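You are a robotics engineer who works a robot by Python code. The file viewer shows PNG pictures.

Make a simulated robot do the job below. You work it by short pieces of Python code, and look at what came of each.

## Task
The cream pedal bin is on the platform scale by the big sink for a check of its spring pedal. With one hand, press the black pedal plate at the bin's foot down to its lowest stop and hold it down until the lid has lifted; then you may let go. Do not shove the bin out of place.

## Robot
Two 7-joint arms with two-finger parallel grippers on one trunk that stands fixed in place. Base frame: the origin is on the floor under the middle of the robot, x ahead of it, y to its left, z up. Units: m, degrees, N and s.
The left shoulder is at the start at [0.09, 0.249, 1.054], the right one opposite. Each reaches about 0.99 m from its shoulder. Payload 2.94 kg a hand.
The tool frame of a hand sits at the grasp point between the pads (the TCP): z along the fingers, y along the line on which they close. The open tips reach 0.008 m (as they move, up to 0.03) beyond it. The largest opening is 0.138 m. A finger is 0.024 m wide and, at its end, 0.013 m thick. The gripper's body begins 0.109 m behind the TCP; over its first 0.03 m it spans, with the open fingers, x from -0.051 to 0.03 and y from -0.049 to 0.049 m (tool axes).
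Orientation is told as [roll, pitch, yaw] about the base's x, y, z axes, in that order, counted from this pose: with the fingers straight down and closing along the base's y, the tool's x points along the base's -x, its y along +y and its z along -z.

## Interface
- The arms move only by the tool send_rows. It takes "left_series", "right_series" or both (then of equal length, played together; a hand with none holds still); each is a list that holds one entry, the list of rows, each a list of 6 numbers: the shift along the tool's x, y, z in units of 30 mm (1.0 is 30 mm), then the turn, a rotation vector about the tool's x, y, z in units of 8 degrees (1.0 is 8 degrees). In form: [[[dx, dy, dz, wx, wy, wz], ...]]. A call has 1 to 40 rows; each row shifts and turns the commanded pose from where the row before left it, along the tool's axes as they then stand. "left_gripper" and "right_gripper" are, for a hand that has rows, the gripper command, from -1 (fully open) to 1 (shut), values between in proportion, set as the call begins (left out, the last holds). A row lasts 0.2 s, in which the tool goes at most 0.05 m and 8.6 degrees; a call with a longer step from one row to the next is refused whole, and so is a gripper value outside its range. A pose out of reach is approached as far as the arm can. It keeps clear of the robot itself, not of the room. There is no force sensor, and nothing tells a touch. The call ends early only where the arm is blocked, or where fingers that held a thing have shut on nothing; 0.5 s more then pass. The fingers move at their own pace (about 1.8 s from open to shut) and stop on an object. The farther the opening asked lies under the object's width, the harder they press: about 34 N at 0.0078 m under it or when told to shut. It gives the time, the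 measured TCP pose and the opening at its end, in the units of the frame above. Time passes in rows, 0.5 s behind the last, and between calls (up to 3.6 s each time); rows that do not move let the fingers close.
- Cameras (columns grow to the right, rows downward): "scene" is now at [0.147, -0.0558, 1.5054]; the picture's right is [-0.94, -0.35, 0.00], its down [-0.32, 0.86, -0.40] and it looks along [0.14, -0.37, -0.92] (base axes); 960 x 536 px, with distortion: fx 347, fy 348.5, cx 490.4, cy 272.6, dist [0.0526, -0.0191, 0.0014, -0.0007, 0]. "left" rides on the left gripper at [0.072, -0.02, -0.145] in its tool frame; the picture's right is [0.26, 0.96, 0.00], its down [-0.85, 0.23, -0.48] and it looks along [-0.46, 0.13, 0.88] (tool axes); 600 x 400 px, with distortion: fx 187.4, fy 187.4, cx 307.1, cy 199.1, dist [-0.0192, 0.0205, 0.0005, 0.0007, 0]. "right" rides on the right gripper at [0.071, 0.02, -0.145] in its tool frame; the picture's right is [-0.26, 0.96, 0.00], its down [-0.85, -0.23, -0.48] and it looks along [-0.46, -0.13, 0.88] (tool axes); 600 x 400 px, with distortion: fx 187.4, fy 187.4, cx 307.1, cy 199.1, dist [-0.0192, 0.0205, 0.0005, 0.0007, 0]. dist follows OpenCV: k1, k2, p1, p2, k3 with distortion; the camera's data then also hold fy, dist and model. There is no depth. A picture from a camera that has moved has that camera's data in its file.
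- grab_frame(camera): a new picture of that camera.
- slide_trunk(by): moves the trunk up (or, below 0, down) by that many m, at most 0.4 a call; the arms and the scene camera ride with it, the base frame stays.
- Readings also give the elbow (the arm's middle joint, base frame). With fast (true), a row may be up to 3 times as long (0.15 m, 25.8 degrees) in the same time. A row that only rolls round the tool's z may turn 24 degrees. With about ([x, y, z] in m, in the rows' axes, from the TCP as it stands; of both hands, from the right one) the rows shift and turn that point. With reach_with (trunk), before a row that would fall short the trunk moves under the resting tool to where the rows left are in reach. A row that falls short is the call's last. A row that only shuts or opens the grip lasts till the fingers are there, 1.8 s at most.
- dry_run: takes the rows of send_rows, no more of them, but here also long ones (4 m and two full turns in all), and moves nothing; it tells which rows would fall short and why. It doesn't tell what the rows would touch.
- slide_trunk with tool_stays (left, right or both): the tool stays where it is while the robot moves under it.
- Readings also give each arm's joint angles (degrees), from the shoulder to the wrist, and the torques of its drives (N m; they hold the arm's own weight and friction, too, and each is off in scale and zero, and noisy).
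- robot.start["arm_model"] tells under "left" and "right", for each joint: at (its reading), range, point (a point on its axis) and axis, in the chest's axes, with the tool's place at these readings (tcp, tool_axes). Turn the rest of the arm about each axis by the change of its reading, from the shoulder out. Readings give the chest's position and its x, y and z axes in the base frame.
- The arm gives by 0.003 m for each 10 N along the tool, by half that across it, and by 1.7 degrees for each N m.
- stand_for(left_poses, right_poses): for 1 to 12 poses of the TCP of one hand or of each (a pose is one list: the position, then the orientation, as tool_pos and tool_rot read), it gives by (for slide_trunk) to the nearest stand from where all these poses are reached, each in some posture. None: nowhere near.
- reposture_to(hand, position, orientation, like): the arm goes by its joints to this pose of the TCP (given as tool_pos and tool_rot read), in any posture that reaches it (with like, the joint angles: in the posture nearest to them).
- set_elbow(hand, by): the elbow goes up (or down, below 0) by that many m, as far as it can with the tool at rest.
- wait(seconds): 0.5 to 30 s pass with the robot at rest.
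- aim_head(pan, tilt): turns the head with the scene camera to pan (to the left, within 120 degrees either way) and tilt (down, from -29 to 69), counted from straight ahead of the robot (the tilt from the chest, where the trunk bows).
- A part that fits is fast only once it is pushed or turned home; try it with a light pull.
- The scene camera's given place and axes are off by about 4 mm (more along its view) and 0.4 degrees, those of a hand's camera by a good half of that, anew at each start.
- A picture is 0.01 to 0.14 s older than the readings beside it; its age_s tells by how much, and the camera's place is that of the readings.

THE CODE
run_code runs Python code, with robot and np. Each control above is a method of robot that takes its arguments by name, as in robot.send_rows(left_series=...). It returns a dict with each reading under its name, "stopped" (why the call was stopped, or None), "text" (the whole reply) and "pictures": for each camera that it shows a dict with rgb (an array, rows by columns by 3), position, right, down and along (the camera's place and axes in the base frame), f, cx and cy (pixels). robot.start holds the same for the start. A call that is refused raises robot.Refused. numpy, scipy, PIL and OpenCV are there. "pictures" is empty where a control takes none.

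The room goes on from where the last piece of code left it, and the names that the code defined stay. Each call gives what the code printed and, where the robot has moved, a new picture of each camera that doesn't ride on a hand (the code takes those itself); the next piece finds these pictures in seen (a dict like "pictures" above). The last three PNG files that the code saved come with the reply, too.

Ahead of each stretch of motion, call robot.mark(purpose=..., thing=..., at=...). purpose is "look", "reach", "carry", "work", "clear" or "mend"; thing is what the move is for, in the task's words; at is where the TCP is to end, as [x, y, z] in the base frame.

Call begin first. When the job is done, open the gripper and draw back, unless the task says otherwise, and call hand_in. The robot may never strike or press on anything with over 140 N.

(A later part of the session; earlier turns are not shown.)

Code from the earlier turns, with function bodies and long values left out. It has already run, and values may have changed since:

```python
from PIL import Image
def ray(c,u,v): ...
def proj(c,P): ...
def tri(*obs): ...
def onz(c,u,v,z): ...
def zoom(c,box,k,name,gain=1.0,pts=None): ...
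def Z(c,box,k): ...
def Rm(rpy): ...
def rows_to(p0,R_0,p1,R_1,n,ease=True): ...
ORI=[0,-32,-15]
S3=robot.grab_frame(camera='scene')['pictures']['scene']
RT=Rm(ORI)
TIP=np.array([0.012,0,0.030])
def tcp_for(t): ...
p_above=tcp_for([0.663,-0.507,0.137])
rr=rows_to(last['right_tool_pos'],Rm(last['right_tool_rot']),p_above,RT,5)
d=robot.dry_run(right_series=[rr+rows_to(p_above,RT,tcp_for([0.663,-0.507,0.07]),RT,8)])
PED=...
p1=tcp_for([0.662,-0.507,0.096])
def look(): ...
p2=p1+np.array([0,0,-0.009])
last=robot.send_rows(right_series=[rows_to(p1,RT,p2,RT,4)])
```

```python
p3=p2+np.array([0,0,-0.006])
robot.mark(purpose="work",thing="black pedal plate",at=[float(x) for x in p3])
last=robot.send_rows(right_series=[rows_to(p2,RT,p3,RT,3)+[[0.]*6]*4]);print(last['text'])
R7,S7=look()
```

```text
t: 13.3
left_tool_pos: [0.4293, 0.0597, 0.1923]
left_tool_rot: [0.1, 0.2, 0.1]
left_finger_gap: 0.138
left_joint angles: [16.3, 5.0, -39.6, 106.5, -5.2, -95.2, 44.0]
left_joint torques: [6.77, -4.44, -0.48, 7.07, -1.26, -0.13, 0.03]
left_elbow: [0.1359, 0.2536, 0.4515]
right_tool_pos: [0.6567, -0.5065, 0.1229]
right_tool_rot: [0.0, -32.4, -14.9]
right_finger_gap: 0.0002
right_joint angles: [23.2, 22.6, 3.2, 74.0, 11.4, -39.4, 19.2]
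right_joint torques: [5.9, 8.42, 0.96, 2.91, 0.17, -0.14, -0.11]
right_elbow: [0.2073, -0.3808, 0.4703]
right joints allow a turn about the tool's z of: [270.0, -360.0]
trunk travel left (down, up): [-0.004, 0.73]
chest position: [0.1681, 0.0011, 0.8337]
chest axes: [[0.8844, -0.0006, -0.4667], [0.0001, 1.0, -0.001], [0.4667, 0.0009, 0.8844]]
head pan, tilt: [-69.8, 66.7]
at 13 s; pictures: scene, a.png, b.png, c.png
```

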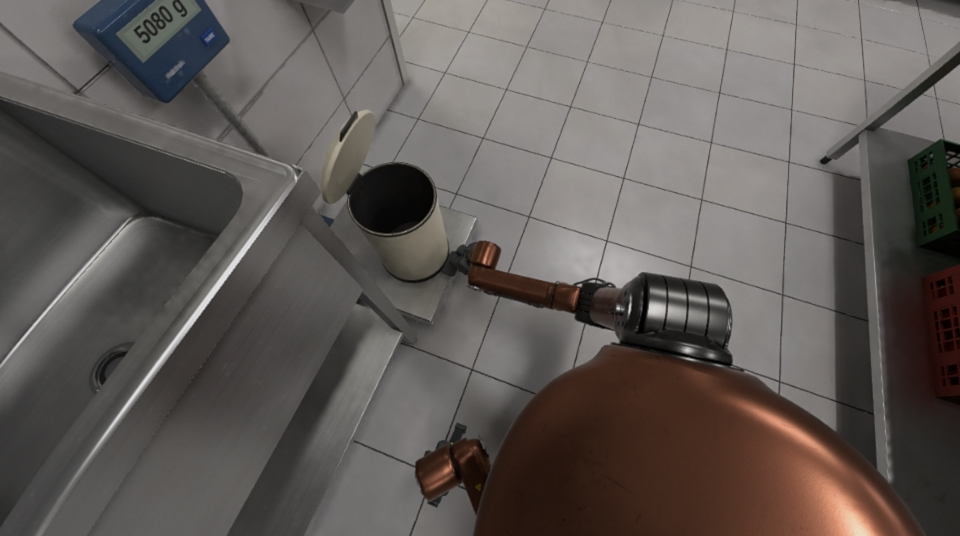

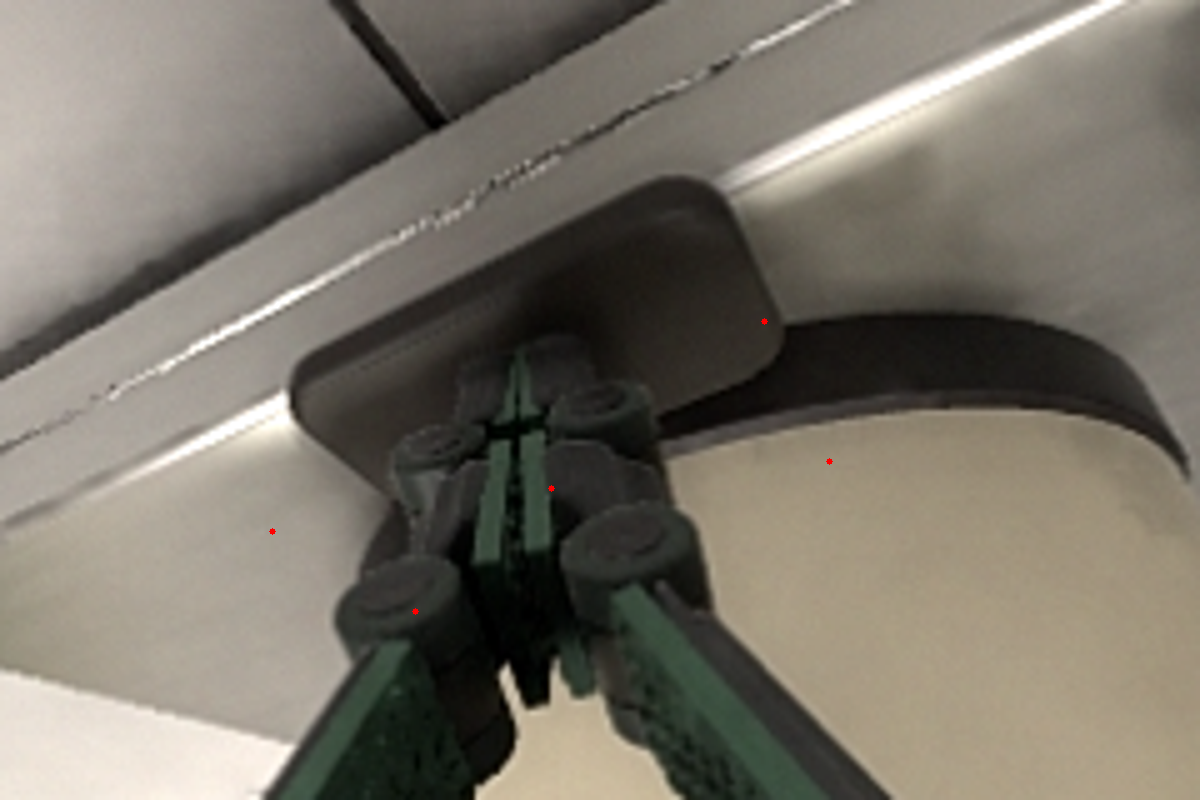

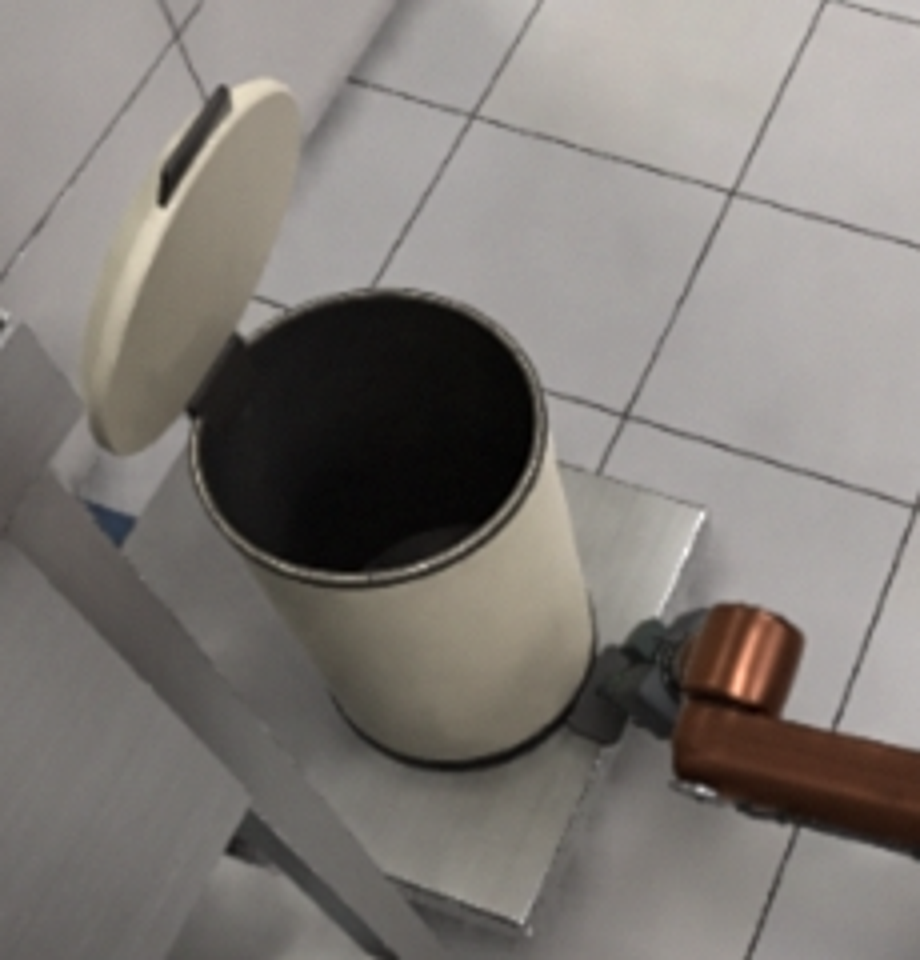

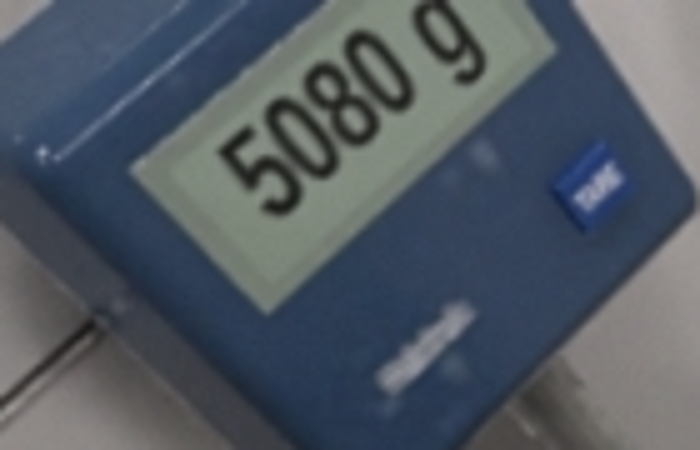

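```python
p_end=np.array([0.54,-0.475,0.235])
robot.mark(purpose="clear",thing="black pedal plate",at=[float(x) for x in p_end])
last=robot.send_rows(right_series=[rows_to(p3,RT,p_above,RT,9)]);print(last['right_tool_pos'],last['stopped'])
if last['stopped'] is None:
    last=robot.send_rows(right_series=[rows_to(p_above,RT,p_end,RT,8)],right_gripper=-1)
print(last['text'])
R8,S8=look()
both=np.hstack([S3['rgb'][140:330,320:500],S8['rgb'][140:330,320:500]])
Image.fromarray(both).resize((1440,760),Image.BICUBIC).save('b.png')
```

```text
[0.6569, -0.505, 0.17] None
t: 17.5
left_tool_pos: [0.4297, 0.0597, 0.1918]
left_tool_rot: [0.1, 0.2, 0.1]
left_finger_gap: 0.138
left_joint angles: [16.4, 5.0, -39.6, 106.5, -5.2, -95.2, 43.9]
left_joint torques: [6.3, -4.58, -0.55, 6.93, -1.3, -0.02, 0.02]
left_elbow: [0.1359, 0.2536, 0.4515]
right_tool_pos: [0.5395, -0.4756, 0.2347]
right_tool_rot: [0.0, -32.1, -15.4]
right_finger_gap: 0.1377
right_joint angles: [1.6, 20.7, 5.3, 111.3, 8.8, -55.2, 22.7]
right_joint torques: [1.08, 12.49, 5.45, 13.03, -1.12, 0.85, -0.15]
right_elbow: [0.0593, -0.3825, 0.4968]
right joints allow a turn about the tool's z of: [70.0, -340.0]
trunk travel left (down, up): [-0.004, 0.73]
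chest position: [0.1687, -0.0006, 0.833]
chest axes: [[0.8837, 0.0001, -0.4681], [0.0, 1.0, 0.0003], [0.4681, -0.0002, 0.8837]]
head pan, tilt: [-69.8, 66.7]
at 17 s; pictures: scene, a.png, c.png, b.png
```

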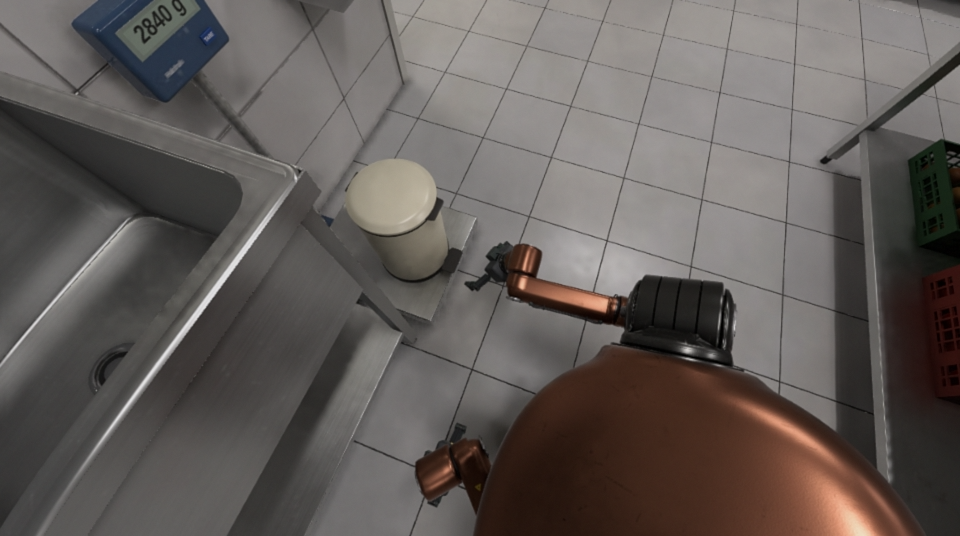

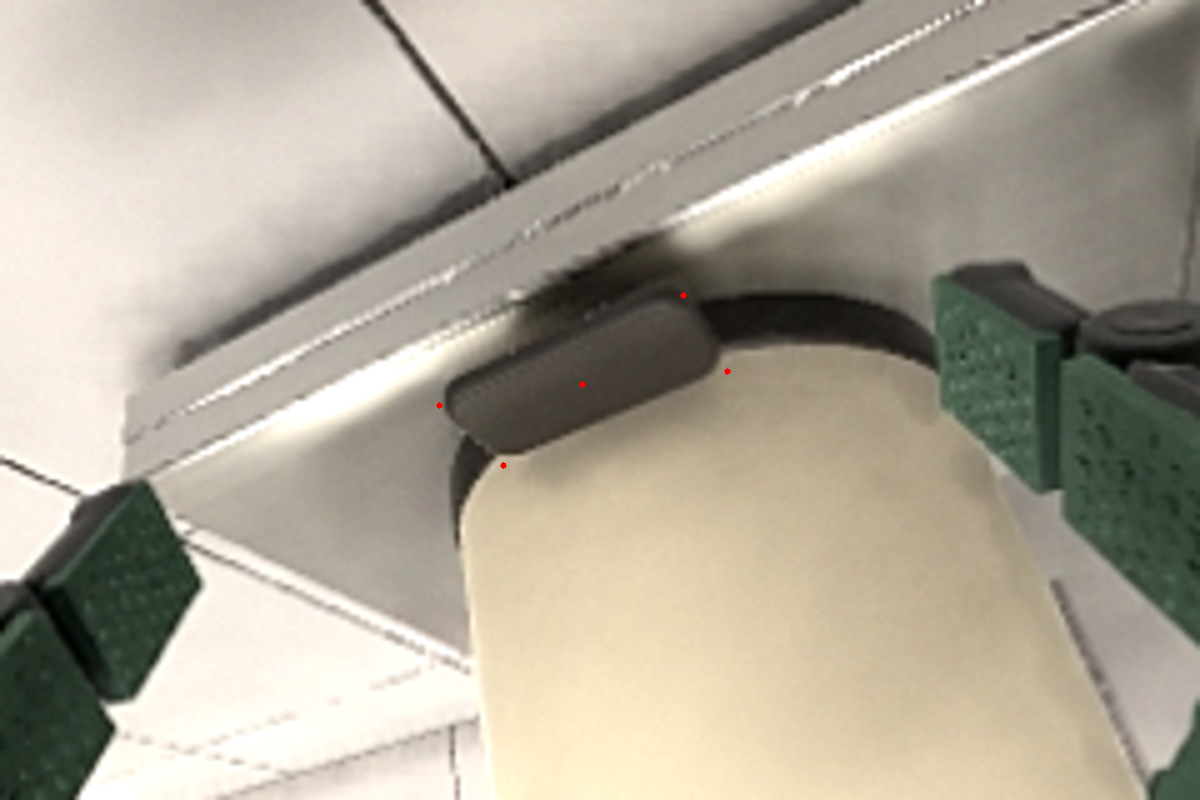

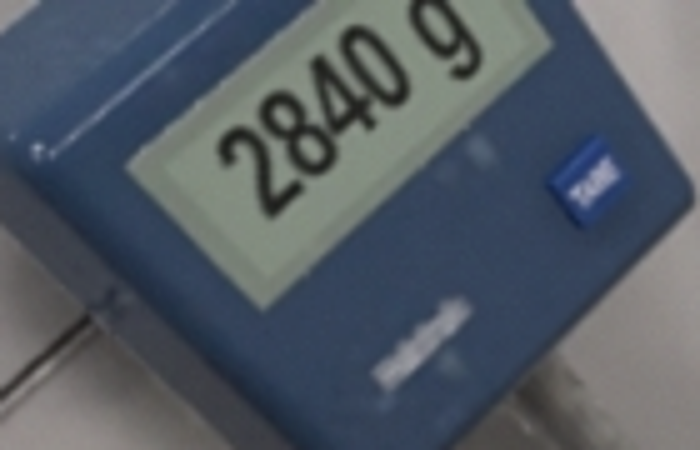

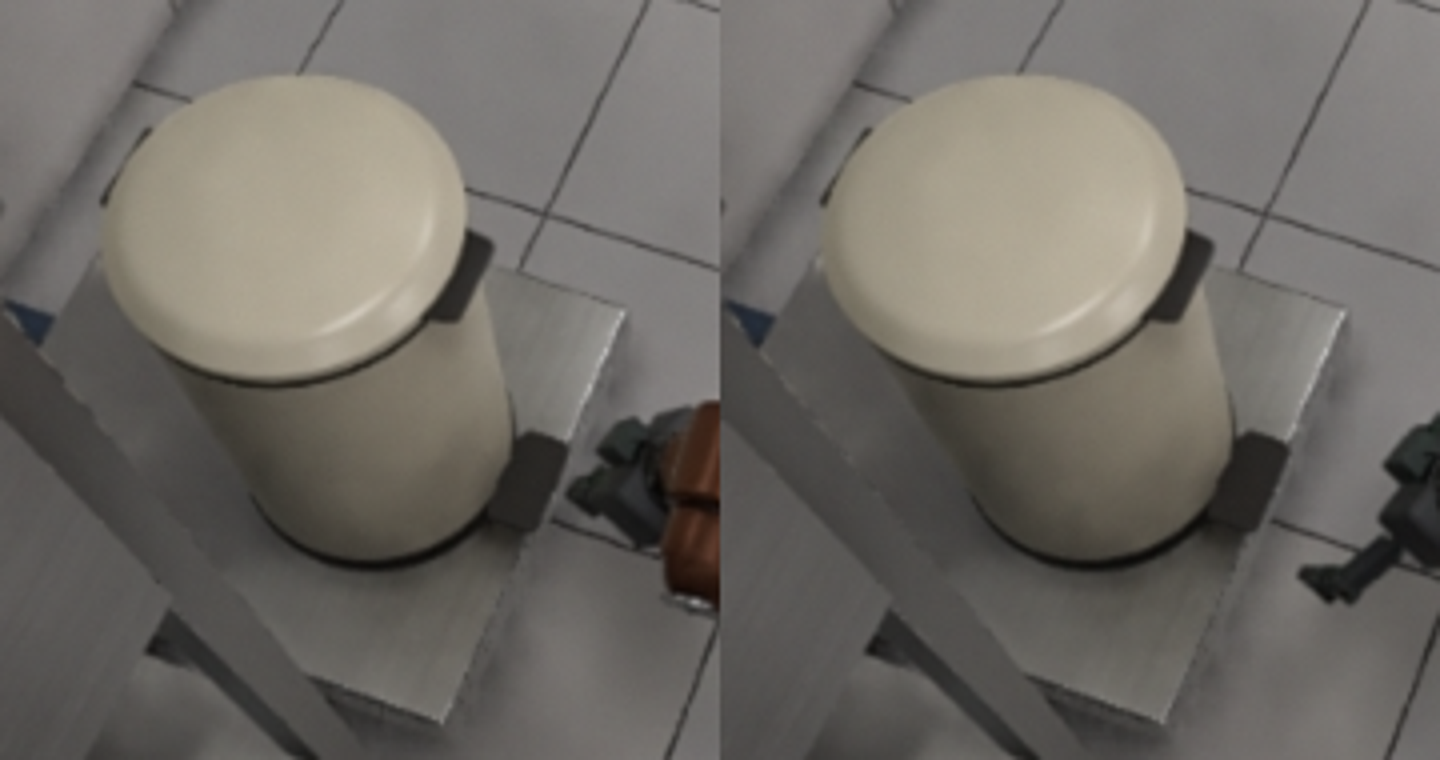

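Request:
hand_in()

```text
Handed in.
```

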